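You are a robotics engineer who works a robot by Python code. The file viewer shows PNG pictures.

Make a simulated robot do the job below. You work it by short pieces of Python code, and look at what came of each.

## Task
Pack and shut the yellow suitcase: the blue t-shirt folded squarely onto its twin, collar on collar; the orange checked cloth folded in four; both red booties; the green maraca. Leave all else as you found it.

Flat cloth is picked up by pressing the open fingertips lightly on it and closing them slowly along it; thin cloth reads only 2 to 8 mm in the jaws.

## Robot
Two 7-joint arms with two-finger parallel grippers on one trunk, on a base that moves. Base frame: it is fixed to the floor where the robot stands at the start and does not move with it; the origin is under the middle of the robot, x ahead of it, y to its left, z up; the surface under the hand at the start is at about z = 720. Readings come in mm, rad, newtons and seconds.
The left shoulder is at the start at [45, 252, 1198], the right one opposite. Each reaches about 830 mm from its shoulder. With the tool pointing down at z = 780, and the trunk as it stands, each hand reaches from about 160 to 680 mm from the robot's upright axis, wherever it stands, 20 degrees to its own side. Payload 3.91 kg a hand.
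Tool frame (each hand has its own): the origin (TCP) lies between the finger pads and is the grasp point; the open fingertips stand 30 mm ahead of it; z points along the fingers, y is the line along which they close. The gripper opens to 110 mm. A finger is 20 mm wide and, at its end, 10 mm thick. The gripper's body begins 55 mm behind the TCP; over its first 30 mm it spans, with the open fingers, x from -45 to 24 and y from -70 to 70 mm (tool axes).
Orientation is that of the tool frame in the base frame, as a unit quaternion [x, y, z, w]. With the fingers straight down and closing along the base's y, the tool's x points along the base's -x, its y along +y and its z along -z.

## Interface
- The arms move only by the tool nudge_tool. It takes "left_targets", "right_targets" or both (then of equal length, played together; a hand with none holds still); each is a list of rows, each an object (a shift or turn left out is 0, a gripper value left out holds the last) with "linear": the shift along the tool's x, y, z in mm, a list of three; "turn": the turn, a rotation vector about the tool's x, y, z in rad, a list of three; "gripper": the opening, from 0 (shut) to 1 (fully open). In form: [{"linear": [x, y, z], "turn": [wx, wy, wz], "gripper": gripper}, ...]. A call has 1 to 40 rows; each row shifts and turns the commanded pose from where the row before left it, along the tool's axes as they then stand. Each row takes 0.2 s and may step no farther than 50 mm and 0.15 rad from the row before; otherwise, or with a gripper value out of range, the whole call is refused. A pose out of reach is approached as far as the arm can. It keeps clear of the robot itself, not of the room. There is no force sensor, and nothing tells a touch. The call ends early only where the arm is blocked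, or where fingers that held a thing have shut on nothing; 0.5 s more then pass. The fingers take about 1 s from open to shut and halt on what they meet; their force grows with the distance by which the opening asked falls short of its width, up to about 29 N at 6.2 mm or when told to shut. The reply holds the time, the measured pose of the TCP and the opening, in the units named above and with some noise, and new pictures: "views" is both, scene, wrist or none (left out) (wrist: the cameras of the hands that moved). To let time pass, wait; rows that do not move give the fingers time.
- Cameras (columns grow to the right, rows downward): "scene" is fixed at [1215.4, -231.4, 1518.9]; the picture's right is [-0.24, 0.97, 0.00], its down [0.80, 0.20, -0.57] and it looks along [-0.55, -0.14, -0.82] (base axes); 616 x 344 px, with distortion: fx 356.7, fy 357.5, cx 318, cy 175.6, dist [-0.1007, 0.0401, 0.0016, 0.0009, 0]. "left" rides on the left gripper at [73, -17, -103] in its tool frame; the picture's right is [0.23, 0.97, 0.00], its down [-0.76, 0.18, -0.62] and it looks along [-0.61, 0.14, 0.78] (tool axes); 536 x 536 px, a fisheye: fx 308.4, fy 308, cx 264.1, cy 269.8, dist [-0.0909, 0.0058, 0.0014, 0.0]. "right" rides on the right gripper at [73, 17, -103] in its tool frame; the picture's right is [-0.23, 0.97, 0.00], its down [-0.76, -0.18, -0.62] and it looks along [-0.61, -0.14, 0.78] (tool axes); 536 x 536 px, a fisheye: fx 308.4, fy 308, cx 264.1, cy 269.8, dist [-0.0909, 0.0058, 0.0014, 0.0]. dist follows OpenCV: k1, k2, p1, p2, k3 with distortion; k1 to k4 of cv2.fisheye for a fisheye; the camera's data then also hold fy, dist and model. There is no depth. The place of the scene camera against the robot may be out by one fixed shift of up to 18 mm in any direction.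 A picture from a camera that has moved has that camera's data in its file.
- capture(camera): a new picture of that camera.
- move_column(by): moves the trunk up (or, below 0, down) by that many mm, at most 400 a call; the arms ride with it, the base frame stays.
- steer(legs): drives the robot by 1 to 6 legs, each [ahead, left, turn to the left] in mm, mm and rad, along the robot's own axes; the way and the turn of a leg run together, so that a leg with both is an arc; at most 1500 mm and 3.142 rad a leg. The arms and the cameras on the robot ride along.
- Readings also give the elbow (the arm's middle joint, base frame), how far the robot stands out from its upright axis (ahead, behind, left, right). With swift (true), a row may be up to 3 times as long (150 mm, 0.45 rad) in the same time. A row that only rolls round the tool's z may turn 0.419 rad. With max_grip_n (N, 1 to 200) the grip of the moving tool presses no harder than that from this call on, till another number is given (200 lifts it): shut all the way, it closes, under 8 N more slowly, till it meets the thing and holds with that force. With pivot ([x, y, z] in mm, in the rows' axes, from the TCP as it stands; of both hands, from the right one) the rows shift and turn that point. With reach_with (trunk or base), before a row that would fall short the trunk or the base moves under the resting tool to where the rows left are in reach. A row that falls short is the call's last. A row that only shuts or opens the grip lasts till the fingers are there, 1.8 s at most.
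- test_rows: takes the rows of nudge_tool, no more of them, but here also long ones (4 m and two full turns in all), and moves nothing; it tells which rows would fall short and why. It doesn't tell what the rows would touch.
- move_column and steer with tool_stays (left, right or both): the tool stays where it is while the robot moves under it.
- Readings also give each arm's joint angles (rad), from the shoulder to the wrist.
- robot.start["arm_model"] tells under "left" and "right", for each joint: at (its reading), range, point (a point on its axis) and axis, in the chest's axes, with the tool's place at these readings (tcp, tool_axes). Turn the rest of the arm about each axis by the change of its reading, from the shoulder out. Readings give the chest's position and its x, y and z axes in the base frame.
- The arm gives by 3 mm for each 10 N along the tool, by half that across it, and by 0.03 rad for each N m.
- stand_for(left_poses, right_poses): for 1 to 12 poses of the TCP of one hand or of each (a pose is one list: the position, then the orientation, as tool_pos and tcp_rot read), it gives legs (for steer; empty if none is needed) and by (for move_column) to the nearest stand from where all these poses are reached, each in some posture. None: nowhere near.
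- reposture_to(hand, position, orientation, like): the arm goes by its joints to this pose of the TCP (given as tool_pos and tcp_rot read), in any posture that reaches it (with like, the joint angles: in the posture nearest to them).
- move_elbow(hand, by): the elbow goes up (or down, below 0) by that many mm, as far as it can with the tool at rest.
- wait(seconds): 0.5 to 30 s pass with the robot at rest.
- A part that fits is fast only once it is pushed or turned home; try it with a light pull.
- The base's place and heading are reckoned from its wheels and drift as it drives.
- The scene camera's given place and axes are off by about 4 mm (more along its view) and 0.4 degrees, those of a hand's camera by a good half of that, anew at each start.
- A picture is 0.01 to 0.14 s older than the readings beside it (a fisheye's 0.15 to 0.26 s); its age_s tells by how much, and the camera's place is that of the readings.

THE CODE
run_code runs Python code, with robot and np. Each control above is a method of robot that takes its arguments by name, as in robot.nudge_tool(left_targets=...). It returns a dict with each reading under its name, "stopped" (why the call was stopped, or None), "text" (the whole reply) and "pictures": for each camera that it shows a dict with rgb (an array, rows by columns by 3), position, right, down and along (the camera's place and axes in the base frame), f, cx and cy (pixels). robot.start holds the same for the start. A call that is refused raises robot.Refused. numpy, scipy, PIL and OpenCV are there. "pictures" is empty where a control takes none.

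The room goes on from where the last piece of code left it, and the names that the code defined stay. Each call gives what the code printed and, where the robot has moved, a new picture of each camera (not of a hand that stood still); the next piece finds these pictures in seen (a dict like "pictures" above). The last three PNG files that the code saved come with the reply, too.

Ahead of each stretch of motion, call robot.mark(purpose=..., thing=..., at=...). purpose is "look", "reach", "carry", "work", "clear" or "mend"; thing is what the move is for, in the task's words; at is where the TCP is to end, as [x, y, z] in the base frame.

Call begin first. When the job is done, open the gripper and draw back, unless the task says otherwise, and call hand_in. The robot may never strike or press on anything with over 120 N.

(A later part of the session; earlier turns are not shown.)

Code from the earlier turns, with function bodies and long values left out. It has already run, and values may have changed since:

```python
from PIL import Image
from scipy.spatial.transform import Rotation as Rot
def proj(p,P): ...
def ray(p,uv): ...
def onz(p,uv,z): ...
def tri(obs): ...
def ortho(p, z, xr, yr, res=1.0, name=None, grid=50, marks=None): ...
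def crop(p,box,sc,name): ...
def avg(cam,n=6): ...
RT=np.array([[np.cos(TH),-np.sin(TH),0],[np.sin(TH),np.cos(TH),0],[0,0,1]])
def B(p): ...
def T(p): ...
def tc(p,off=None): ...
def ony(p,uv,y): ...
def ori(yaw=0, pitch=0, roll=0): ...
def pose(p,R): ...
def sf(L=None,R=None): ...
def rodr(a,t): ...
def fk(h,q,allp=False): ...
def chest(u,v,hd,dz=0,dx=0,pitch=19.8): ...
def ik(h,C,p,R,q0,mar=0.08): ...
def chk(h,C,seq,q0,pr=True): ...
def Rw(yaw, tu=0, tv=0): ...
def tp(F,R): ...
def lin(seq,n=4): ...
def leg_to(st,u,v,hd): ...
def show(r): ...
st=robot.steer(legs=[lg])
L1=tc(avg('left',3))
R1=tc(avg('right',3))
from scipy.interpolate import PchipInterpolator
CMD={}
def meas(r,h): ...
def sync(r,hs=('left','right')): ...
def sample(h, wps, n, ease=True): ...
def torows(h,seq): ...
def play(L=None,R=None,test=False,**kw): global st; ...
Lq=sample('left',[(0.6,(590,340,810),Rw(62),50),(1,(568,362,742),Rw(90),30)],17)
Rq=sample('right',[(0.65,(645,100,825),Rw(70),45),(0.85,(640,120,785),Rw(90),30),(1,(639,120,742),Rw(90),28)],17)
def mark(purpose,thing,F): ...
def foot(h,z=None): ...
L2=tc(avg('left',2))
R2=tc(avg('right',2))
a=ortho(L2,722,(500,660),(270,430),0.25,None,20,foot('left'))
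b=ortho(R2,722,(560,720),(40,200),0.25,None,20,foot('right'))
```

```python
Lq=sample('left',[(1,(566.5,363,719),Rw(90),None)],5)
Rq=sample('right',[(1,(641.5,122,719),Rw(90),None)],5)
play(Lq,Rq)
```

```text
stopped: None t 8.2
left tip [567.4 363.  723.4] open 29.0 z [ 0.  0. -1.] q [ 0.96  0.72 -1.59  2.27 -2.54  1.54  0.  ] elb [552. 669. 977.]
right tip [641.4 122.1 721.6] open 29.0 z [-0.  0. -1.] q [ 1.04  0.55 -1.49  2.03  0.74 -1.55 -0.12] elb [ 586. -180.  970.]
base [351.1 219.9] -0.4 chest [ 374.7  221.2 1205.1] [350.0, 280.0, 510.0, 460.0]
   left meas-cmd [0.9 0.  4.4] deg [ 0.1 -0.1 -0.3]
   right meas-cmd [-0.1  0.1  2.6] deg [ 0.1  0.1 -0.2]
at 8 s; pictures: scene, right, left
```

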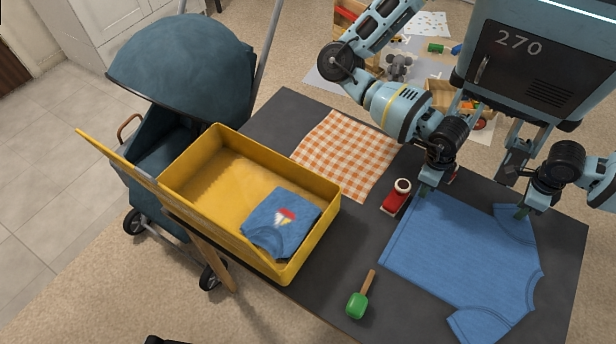

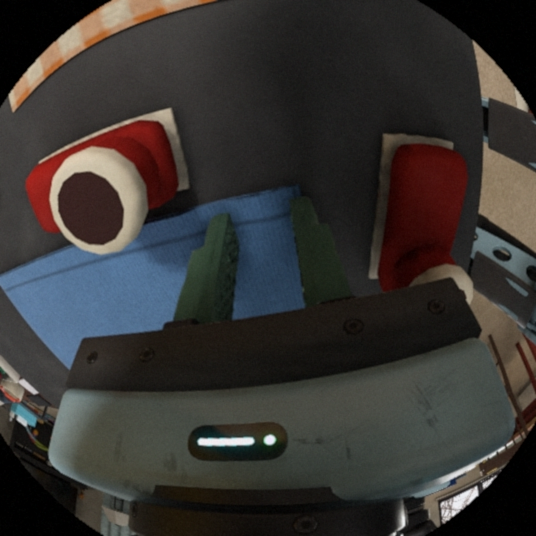

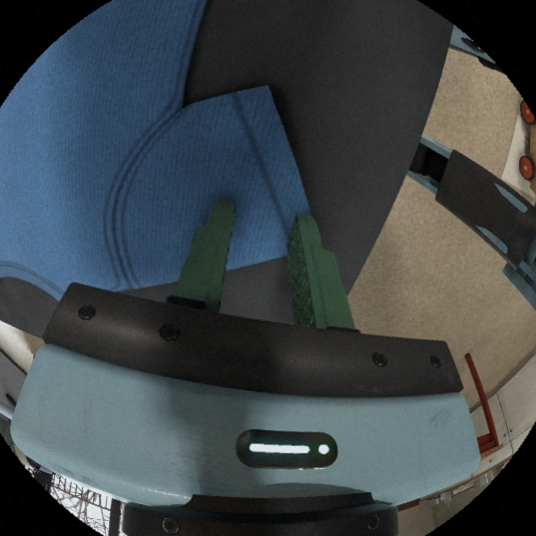

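```python
def pinch(h,d,z,gs,frac=1.0):
    F,R,g=CMD[h]; d=np.array(d,float); out=[]
    for gi in gs:
        Fi=F+d*frac*(g-max(gi,4))/2; Fi[2]=z; out.append((Fi,R,gi))
    return out
gs=[25,21,17,13,0,0,0]
mark('work','blue t-shirt',(579,363,722))
play(pinch('left',(1,0,0),721.8,gs),pinch('right',(1,0,0),720,gs))
def wc(box=(150,130,400,330),sc=3,name='w.png'):
    ims=[]
    for h in('left','right'):
        p=robot.capture(camera=h)['pictures'][h]; im=Image.fromarray(p['rgb']).crop(box); ims.append(np.array(im.resize((im.width*sc,im.height*sc),Image.BICUBIC)))
    o=np.hstack(ims).astype(float); o=(255*(o/255)**0.75).astype(np.uint8); Image.fromarray(o).save(name)
wc()
```

```text
stopped: None t 9.8
left tip [578.9 362.5 723.6] open 3.5 z [ 0.  0. -1.] q [ 0.97  0.72 -1.57  2.25 -2.52  1.53 -0.02] elb [557. 669. 979.]
right tip [653.1 122.2 721.8] open 3.5 z [ 0. -0. -1.] q [ 1.06  0.54 -1.48  2.    0.75 -1.55 -0.14] elb [ 589. -177.  971.]
base [351.1 219.9] -0.4 chest [ 375.1  221.2 1204.8] [360.0, 280.0, 510.0, 460.0]
   left meas-cmd [-0.6 -0.5  1.8] deg [ 0.  -0.2 -0.2]
   right meas-cmd [-0.4  0.2  1.8] deg [-0.1 -0.2 -0.1]
at 10 s; pictures: scene, right, left, w.png
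```

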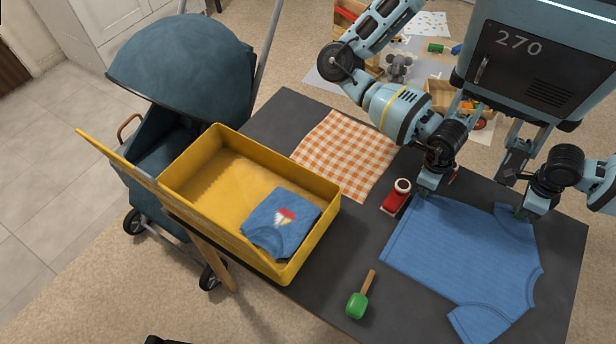

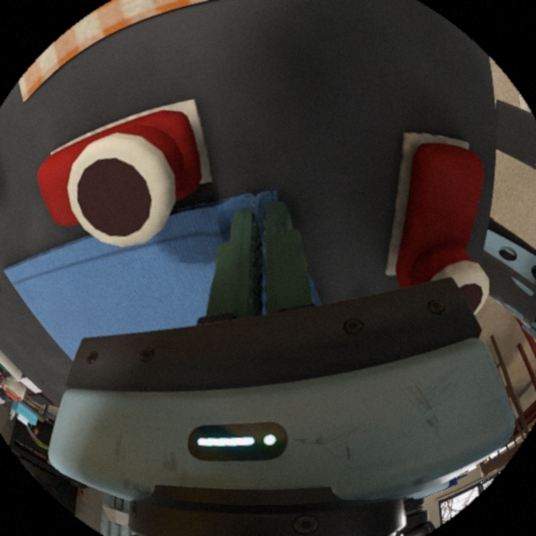

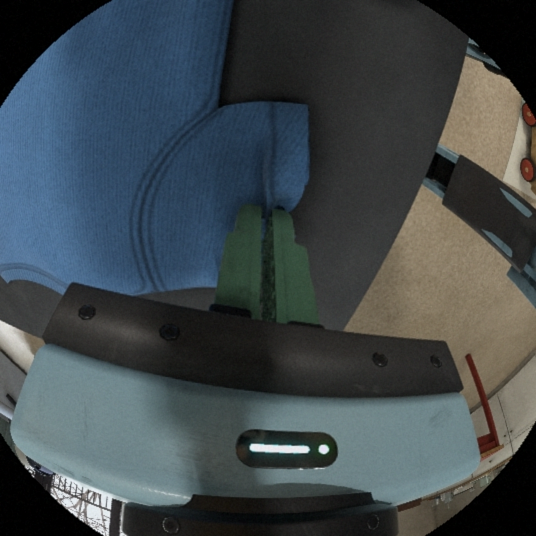

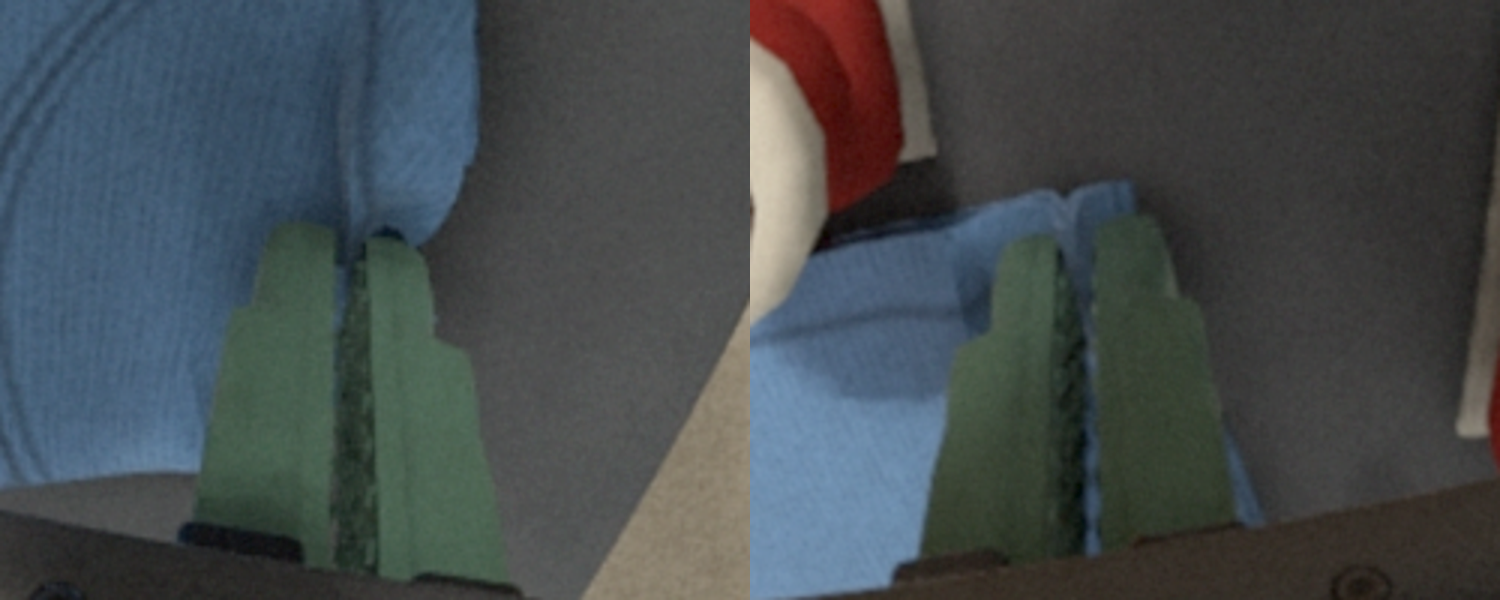

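```python
def arc(F0,F1,hgt,Rf,n,a0=0,a1=1):
    F0=np.array(F0,float);F1=np.array(F1,float);out=[]
    for k in range(1,n+1):
        t=a0+(a1-a0)*k/n; ph=np.pi*t
        s_=0.7*(0.5-0.5*np.cos(ph))+0.3*t
        F=F0+(F1-F0)*s_; F[2]+=hgt*np.sin(ph)
        out.append((F,Rf(t),None))
    return out
A0L=CMD['left'][0].copy();A0R=CMD['right'][0].copy()
Rf=lambda t:Rw(90,-38*t)
mark('work','blue t-shirt',(774,363,738))
Lq=arc(A0L,(774,363,739),68,Rf,16); Rq=arc(A0R,(701,122,737),15,Rf,16)
play(Lq,Rq,test=True)
play(Lq[:11],Rq[:11])
```

```text
left 16 rows; max step 18.3 mm 0.041 rad
right 16 rows; max step 5.6 mm 0.041 rad
every row is in reach
stopped: None t 12.4
left tip [726.4 362.5 792.1] open 3.2 z [-0.44  0.   -0.9 ] q [ 1.28  0.52 -1.31  1.61 -1.73  1.74 -0.51] elb [ 645.  611. 1024.]
right tip [689.1 121.9 745.5] open 3.5 z [-0.44  0.   -0.9 ] q [ 1.17  0.41 -1.34  1.58  1.31 -1.68 -0.46] elb [ 629. -140.  989.]
base [351.1 219.9] -0.4 chest [ 375.7  220.9 1205.3] [540.0, 280.0, 470.0, 430.0]
   left meas-cmd [ 0.8 -0.5  0.9] deg [ 0.2 -0.2 -0.3]
   right meas-cmd [-0.  -0.1  0.2] deg [ 0.  -0.1 -0.1]
at 12 s; pictures: scene, right, left
```

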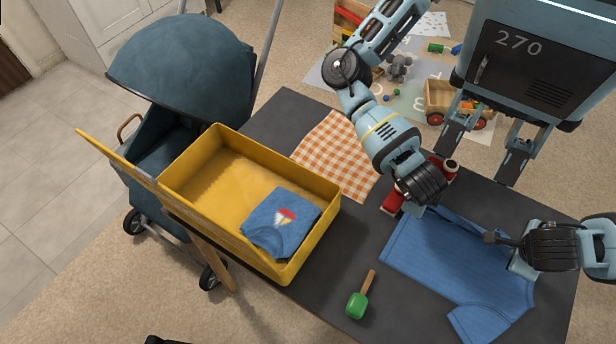

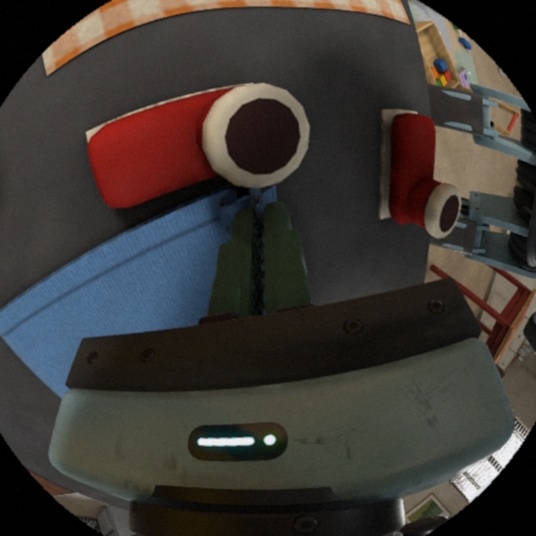

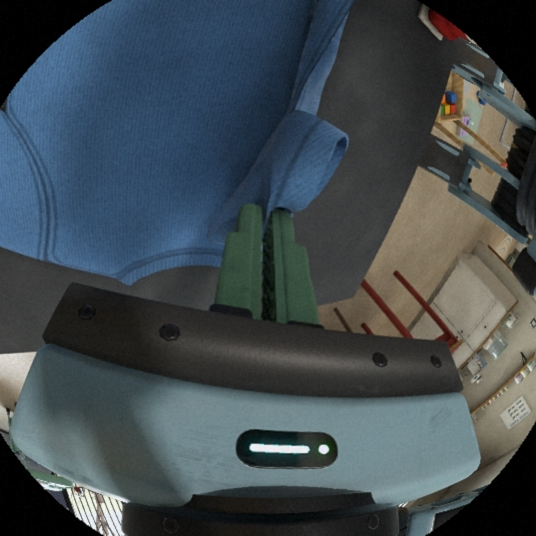

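```python
crop(seen['scene'],(360,150,600,344),6,'c.png'); wc((150,60,400,300))
```

```text
at 13 s; pictures: c.png, w.png
```

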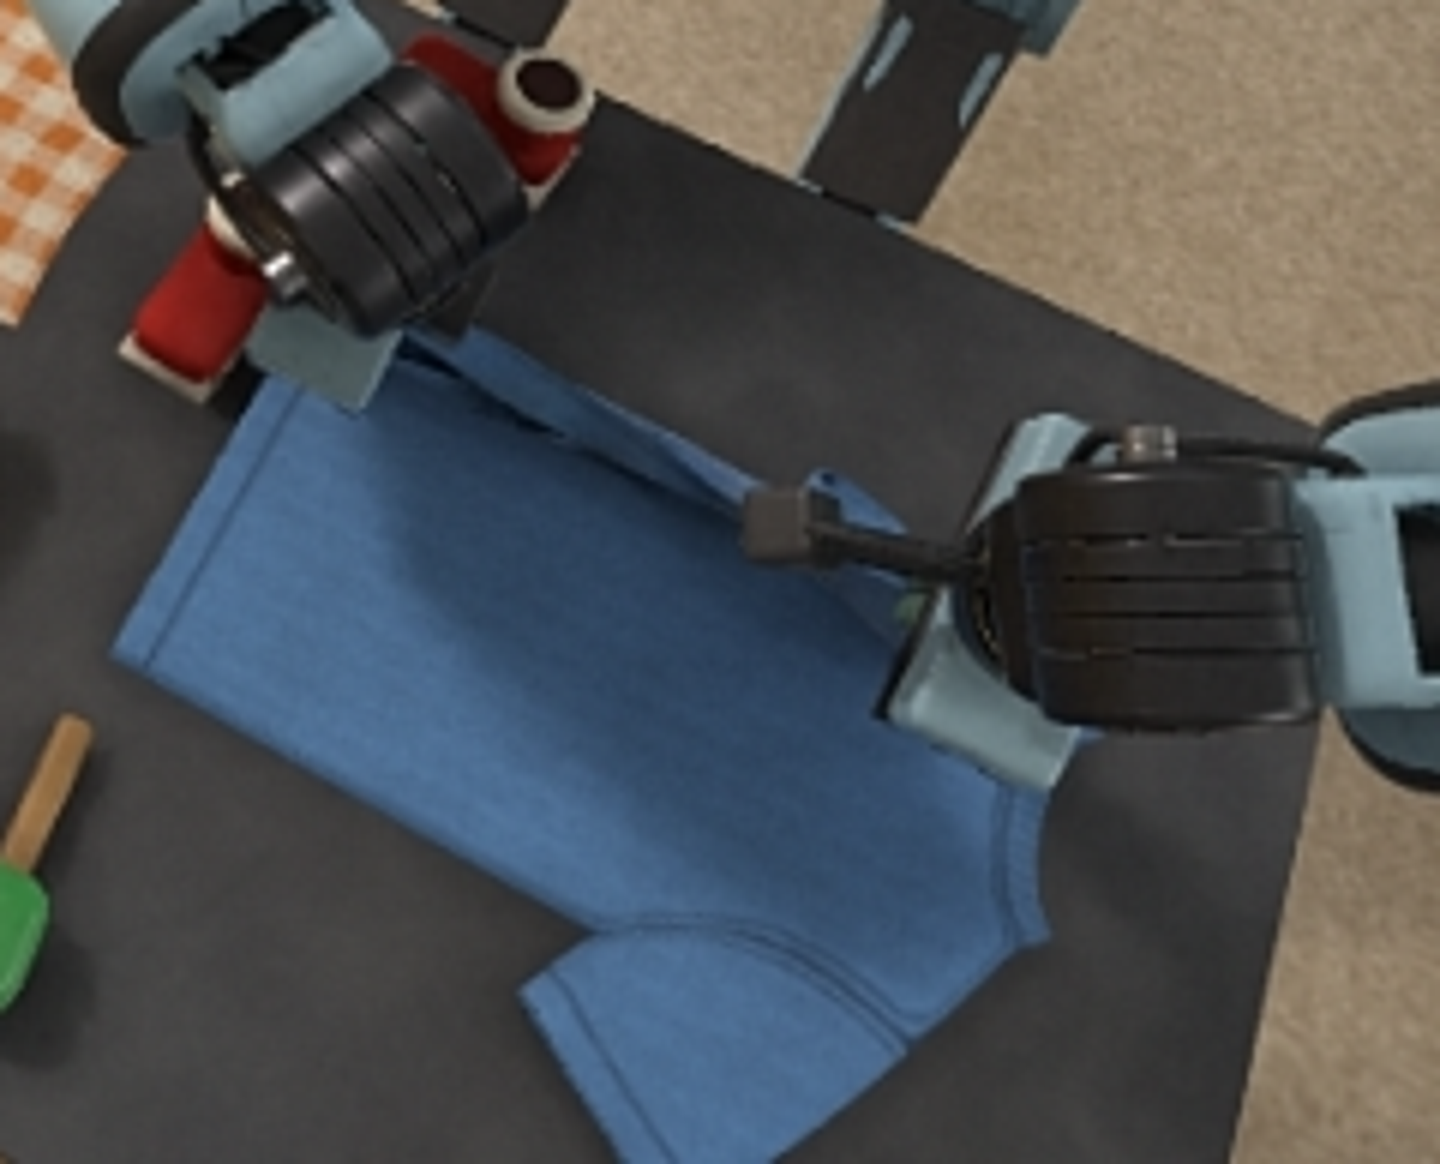

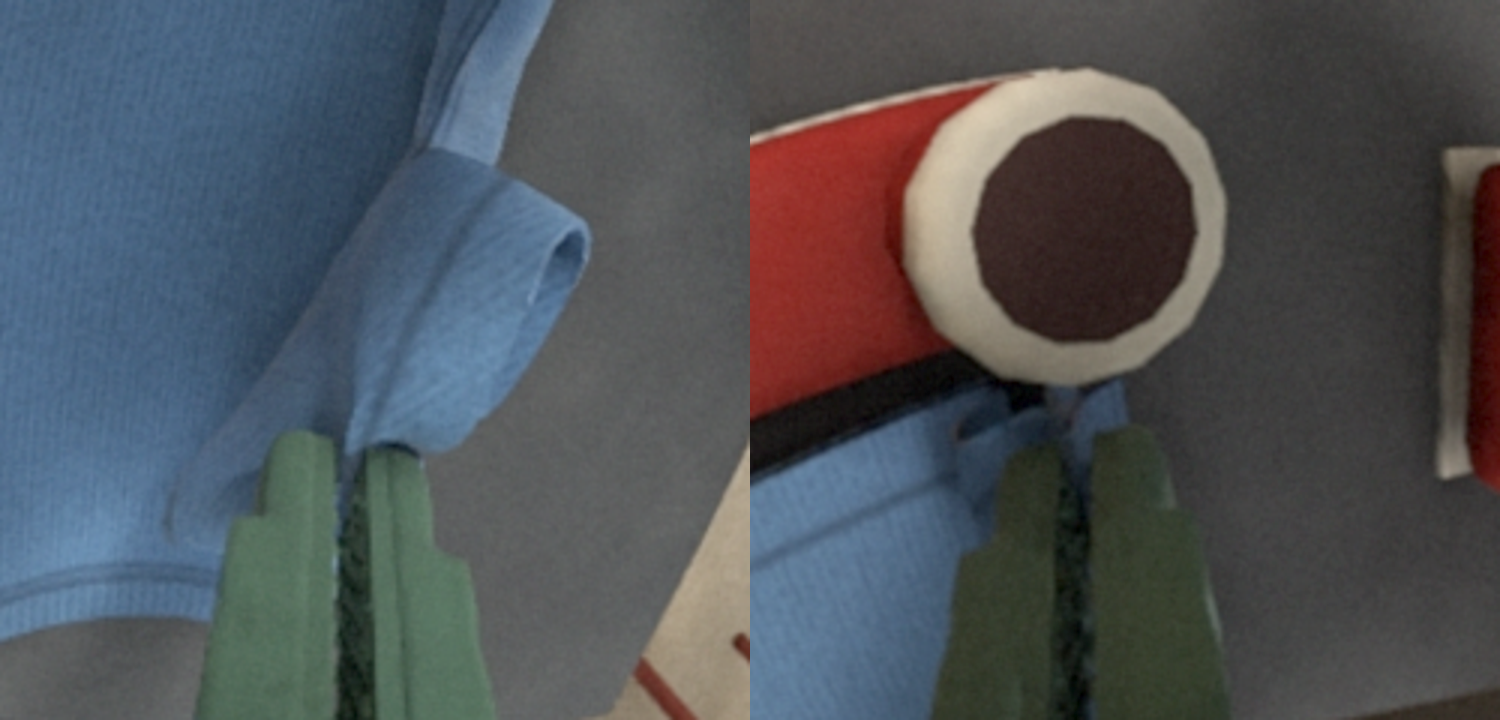

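```python
play(Lq[11:],Rq[11:])
crop(robot.capture(camera='scene')['pictures']['scene'],(360,150,600,344),6,'c.png'); wc((150,60,400,300))
```

```text
stopped: None t 14.2
left tip [774.1 363.1 739.5] open 3.2 z [-0.61 -0.   -0.79] q [ 1.31  0.27 -1.34  0.95 -1.67  1.79 -0.89] elb [ 671.  530. 1016.]
right tip [701.1 122.2 736.7] open 3.5 z [-0.62  0.   -0.79] q [ 1.19  0.3  -1.32  1.27  1.44 -1.78 -0.63] elb [ 640. -104.  987.]
base [351.1 219.9] -0.4 chest [ 375.4  221.1 1205.4] [620.0, 280.0, 390.0, 400.0]
   left meas-cmd [0.1 0.1 0.5] deg [-0.1 -0.2 -0.1]
   right meas-cmd [ 0.1  0.2 -0.3] deg [ 0.1  0.1 -0.2]
at 14 s; pictures: scene, right, left, c.png, w.png
```

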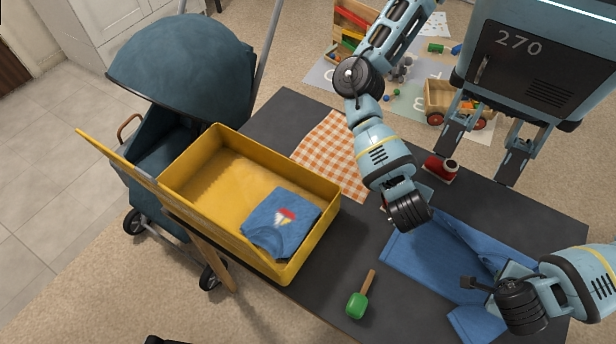

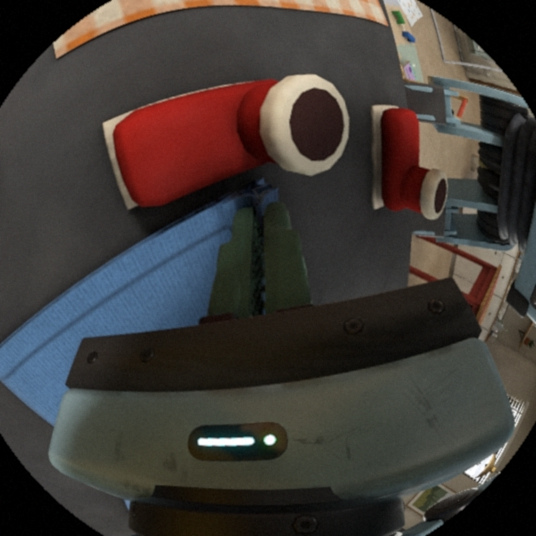

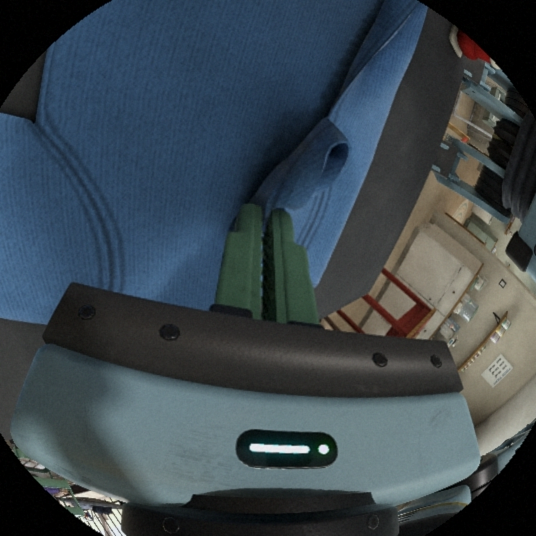

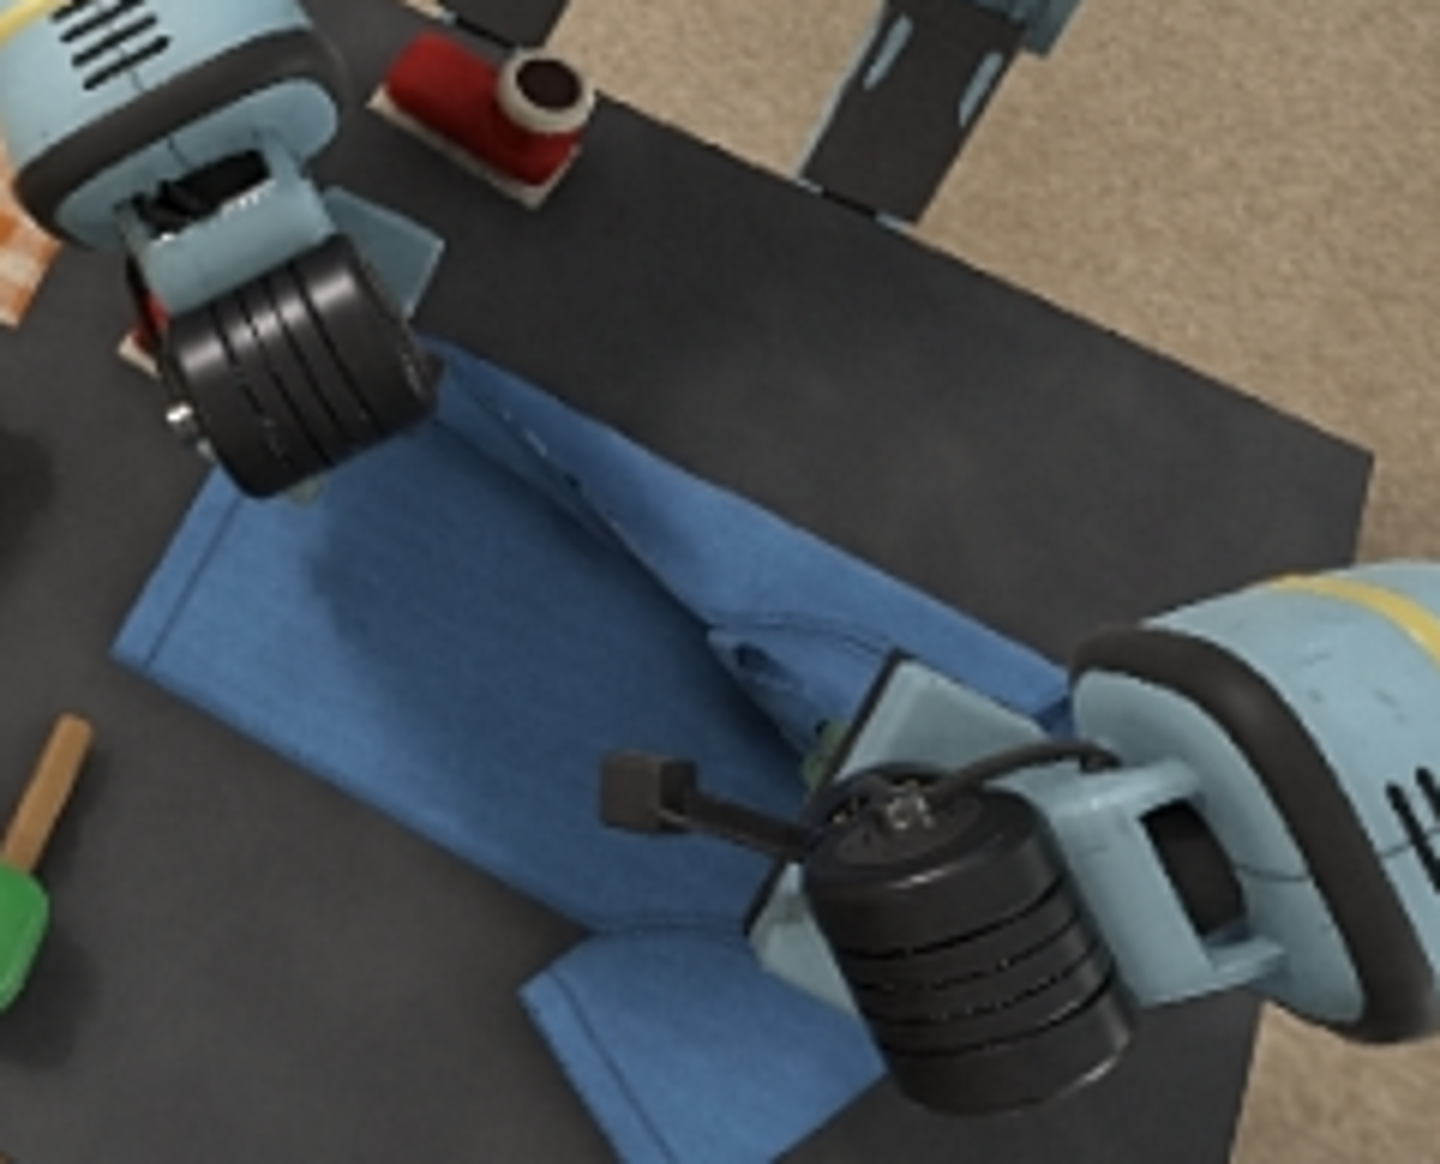

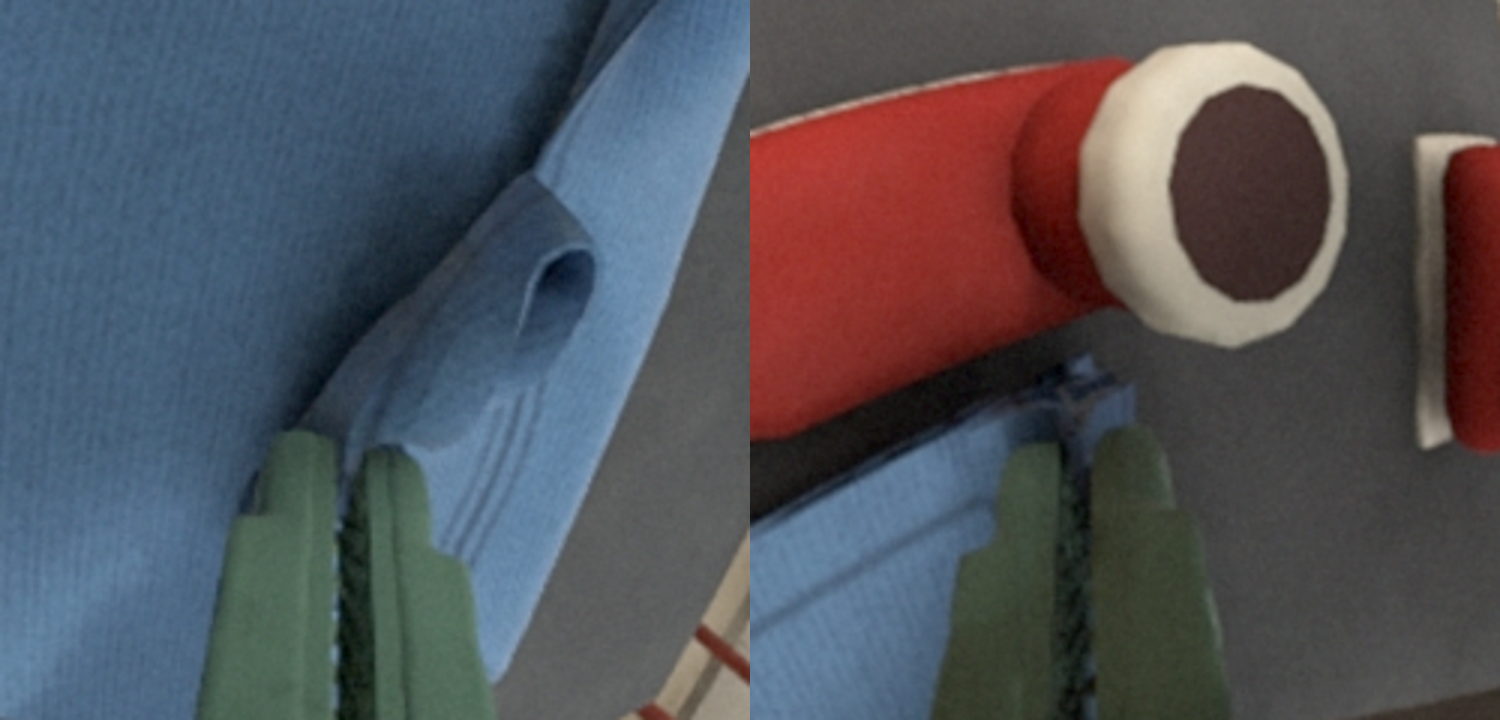

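```python
S2=tc(avg('scene',4)); L2=tc(avg('left',2)); R2=tc(avg('right',2))
def gam(o,g=0.7): return (255*(o/255.)**g).astype(np.uint8)
Image.fromarray(gam(ortho(S2,726,(580,1000),(60,500),0.4,None,20))).save('o.png')
a=ortho(L2,726,(640,860),(200,460),0.3,None,20)
b=ortho(R2,726,(640,860),(40,240),0.3,None,20)
Image.fromarray(gam(np.hstack([a,b]))).save('o2.png')
```

```text
at 14 s; pictures: o.png, o2.png
```

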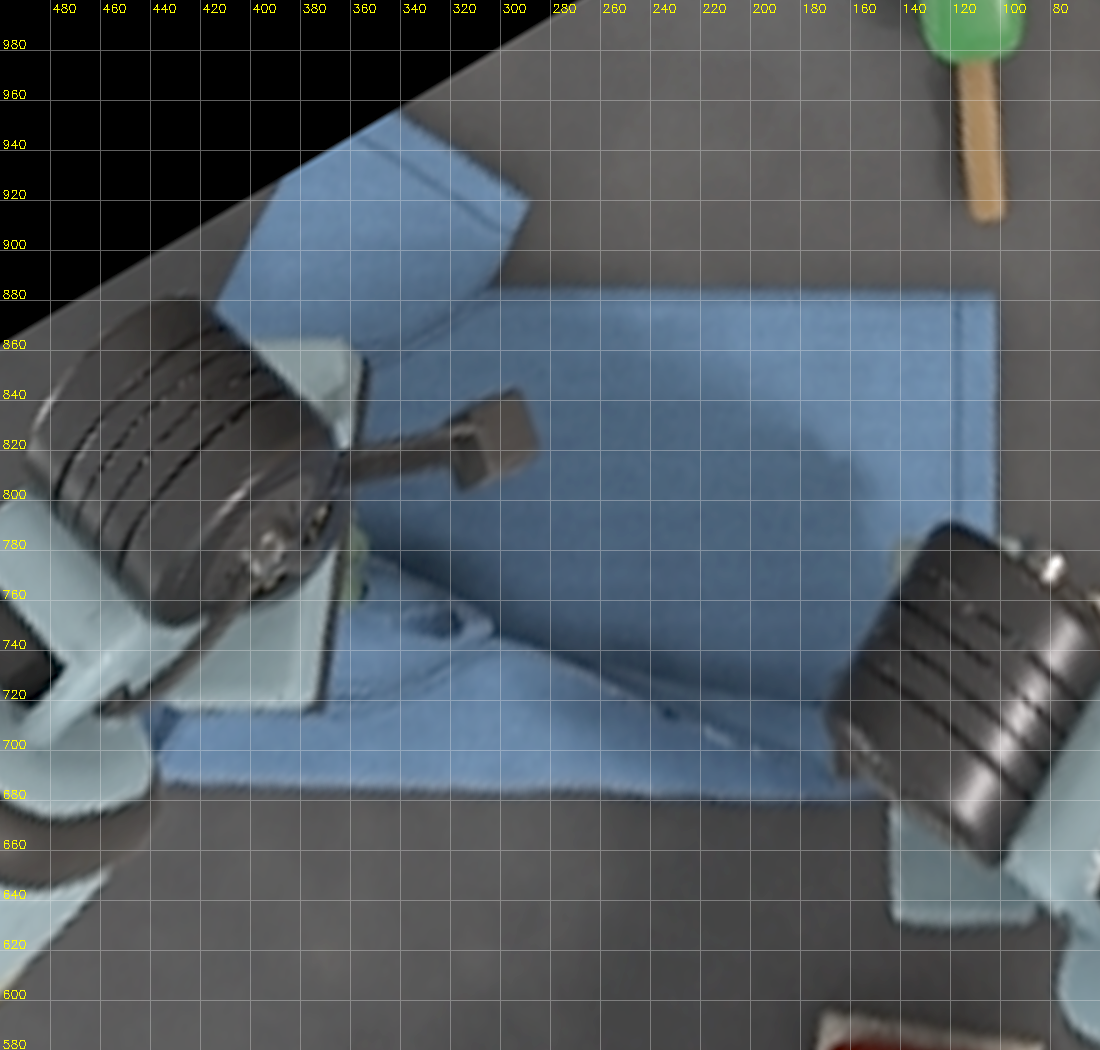

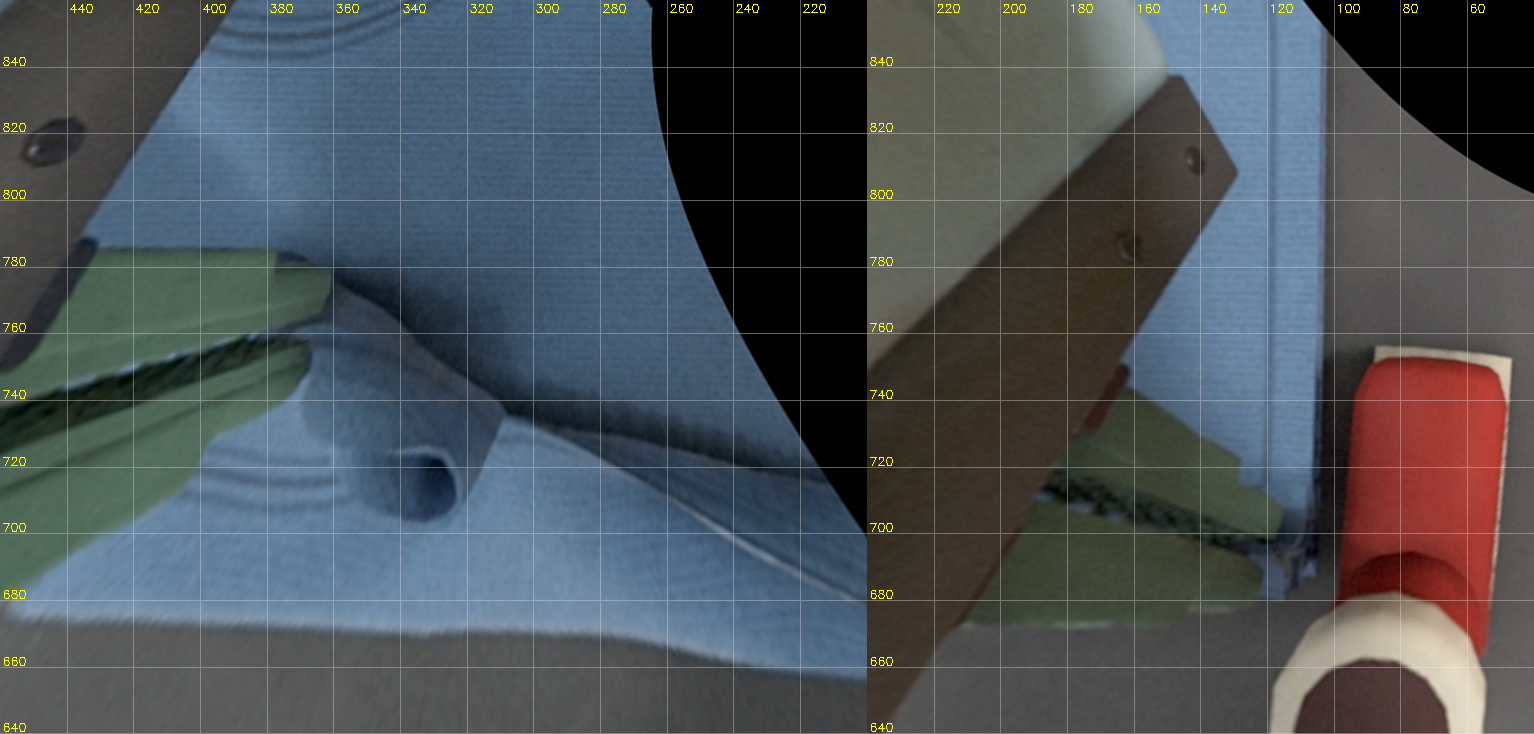

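```python
def rel(h,du,z,t1,g=18,n=6):
    F,R,_=CMD[h]; out=[(F.copy(),R,g),(F.copy(),R,g)]
    return out
mark('clear','blue t-shirt',(830,363,770))
Lq=[((774,363,740),Rw(90,-38),18)]*2+[((774+du,363,z),Rw(90,t),None) for du,z,t in[(6,739,-35),(15,737,-30),(26,736,-25),(38,736,-21),(50,739,-18),(62,748,-15),(72,762,-12)]]
Rq=[((701,122,739),Rw(90,-38),18)]*2+[((701+du,122,z),Rw(90,t),None) for du,z,t in[(6,738,-35),(15,736,-30),(26,735,-25),(38,735,-21),(50,738,-18),(62,747,-15),(72,762,-12)]]
play(Lq,Rq)
crop(robot.capture(camera='scene')['pictures']['scene'],(360,150,600,344),6,'c.png'); wc((150,40,480,320),2)
```

```text
stopped: None t 16.5
left tip [846.3 363.1 762.3] open 18.3 z [-0.2  -0.   -0.98] q [ 1.37  0.4  -1.35  1.26 -1.89  1.55 -0.73] elb [ 673.  573. 1039.]
right tip [773.5 122.5 761.4] open 17.4 z [-0.21 -0.   -0.98] q [ 1.28  0.4  -1.35  1.52  1.18 -1.6  -0.5 ] elb [ 651. -134. 1014.]
base [351.1 219.9] -0.4 chest [ 375.8  221.2 1204.8] [600.0, 280.0, 430.0, 420.0]
   left meas-cmd [0.3 0.1 0.3] deg [-0.1 -0.2 -0. ]
   right meas-cmd [ 0.5  0.5 -0.6] deg [-0.1 -0.  -0.2]
at 17 s; pictures: scene, right, left, c.png, w.png
```

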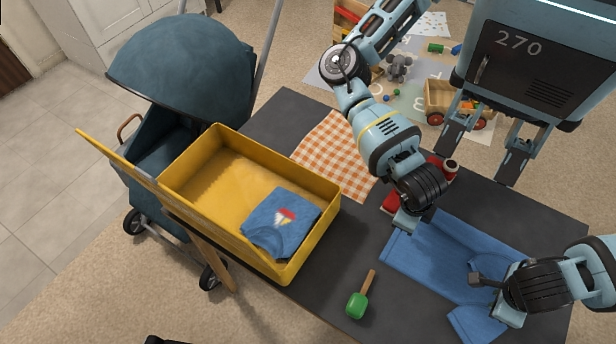

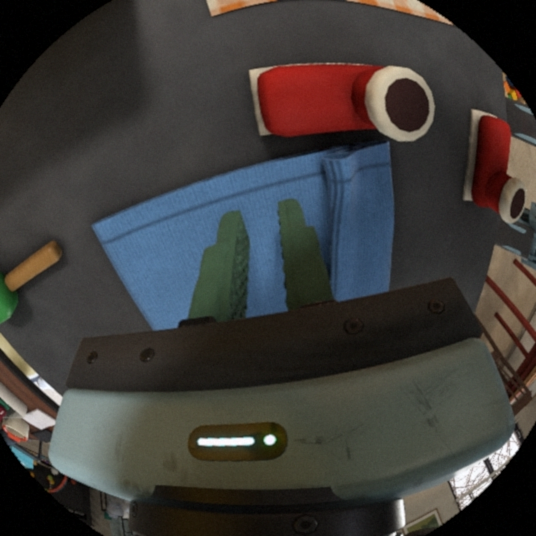

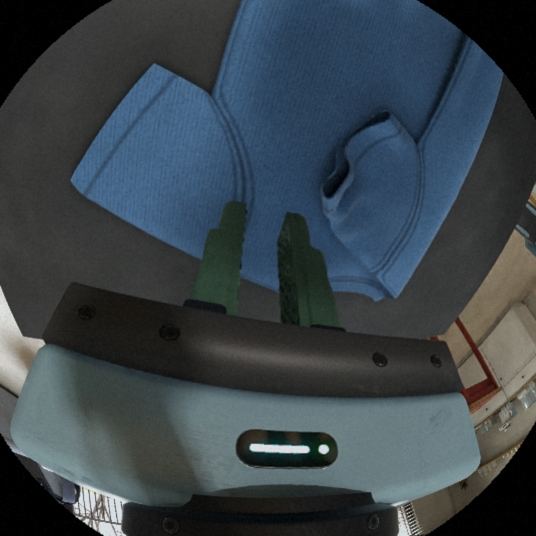

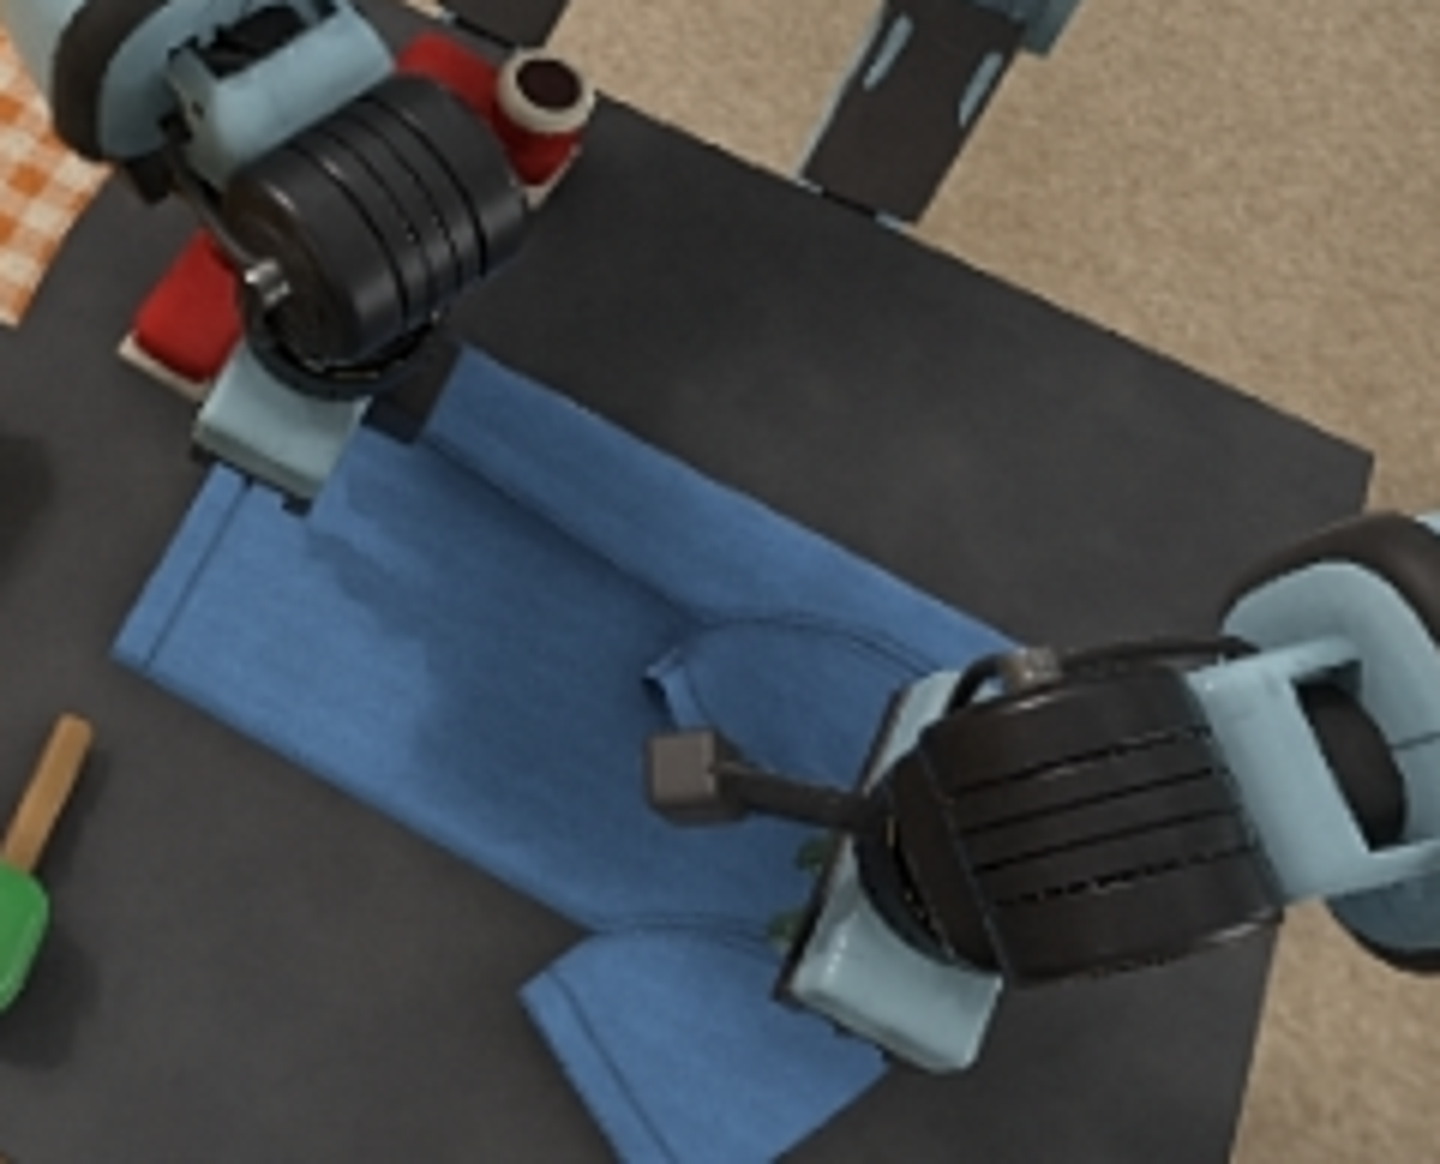

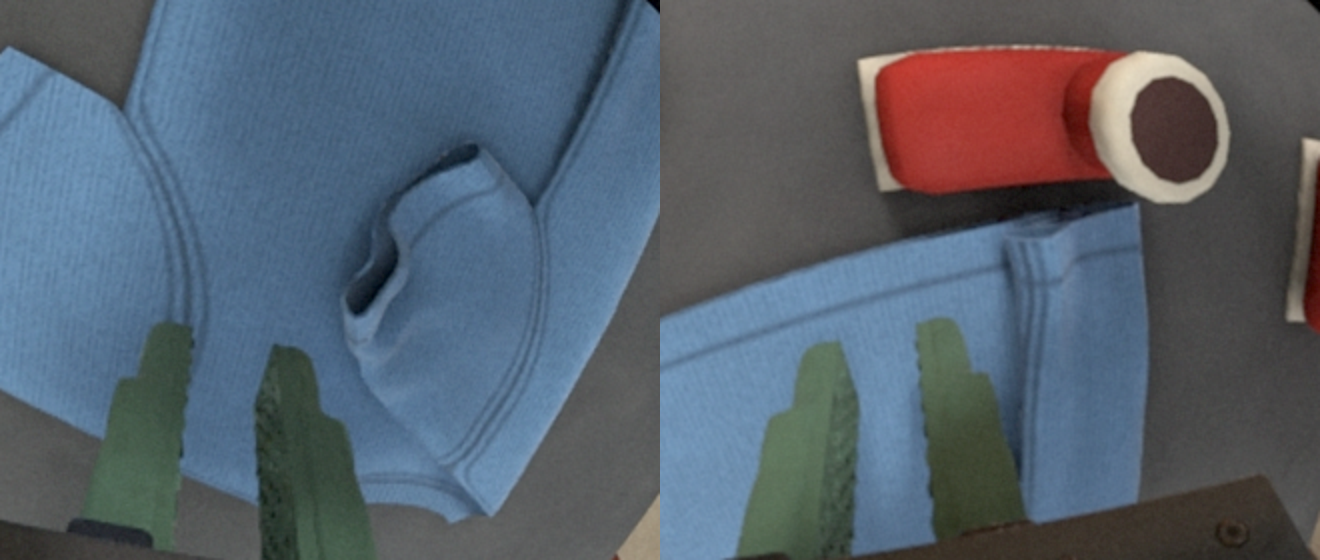

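```python
S2=tc(avg('scene',4)); L2=tc(avg('left',2)); R2=tc(avg('right',2))
a=ortho(L2,724,(660,1000),(240,480),0.33,None,20)
b=ortho(R2,724,(660,1000),(40,240),0.33,None,20)
Image.fromarray(gam(np.hstack([a,b]))).save('o2.png')
Image.fromarray(gam(ortho(S2,724,(660,1000),(60,500),0.4,None,20))).save('o.png')
```

```text
at 17 s; pictures: o2.png, o.png
```

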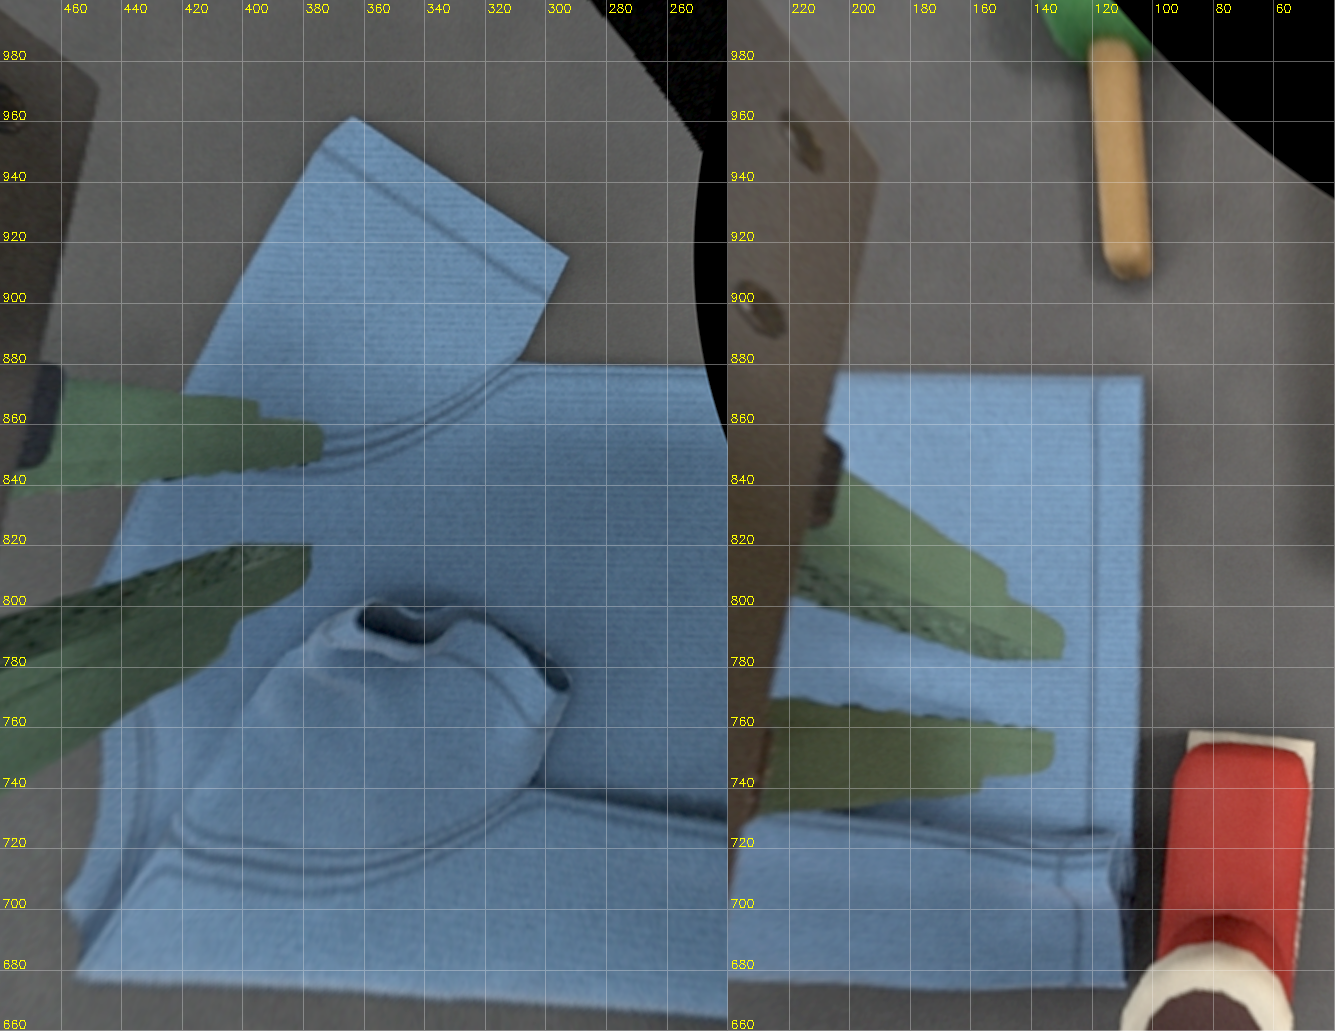

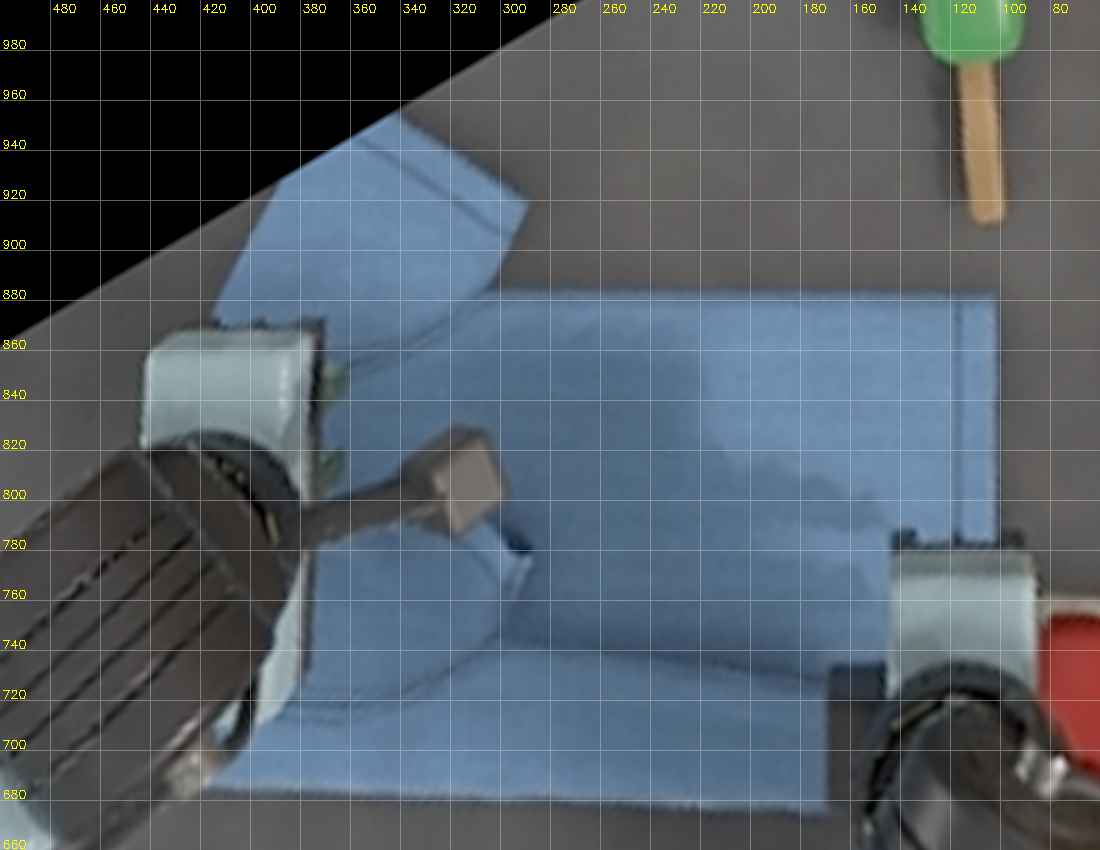

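```python
mark('reach','blue t-shirt',(933,358,722))
Lq=sample('left',[(0.6,(926,359,752),Rw(90),29),(0.8,(933,358,735),Rw(90),29),(1,(933,358,722),Rw(90),29)],9)
Rq=sample('right',[(0.6,(848,121,752),Rw(90),28),(0.8,(855,121,735),Rw(90),28),(1,(855,121,720.2),Rw(90),28)],9)
play(Lq,Rq)
wc((150,100,400,330),3)
```

```text
stopped: None t 19.2
left tip [933.5 358.2 722.9] open 29.3 z [-0.  0. -1.] q [ 1.4   0.23 -1.38  0.87 -2.01  1.3  -0.91] elb [ 687.  517. 1038.]
right tip [855.9 120.9 722.1] open 27.8 z [-0. -0. -1.] q [ 1.29  0.31 -1.36  1.27  1.   -1.4  -0.63] elb [ 659. -106. 1011.]
base [351.1 219.9] -0.4 chest [ 375.6  221.1 1204.9] [640.0, 280.0, 370.0, 400.0]
   left meas-cmd [0.5 0.2 0.9] deg [0.1 0.1 0.1]
   right meas-cmd [ 0.9 -0.1  1.9] deg [-0.1  0.2 -0.1]
at 19 s; pictures: scene, right, left, w.png
```

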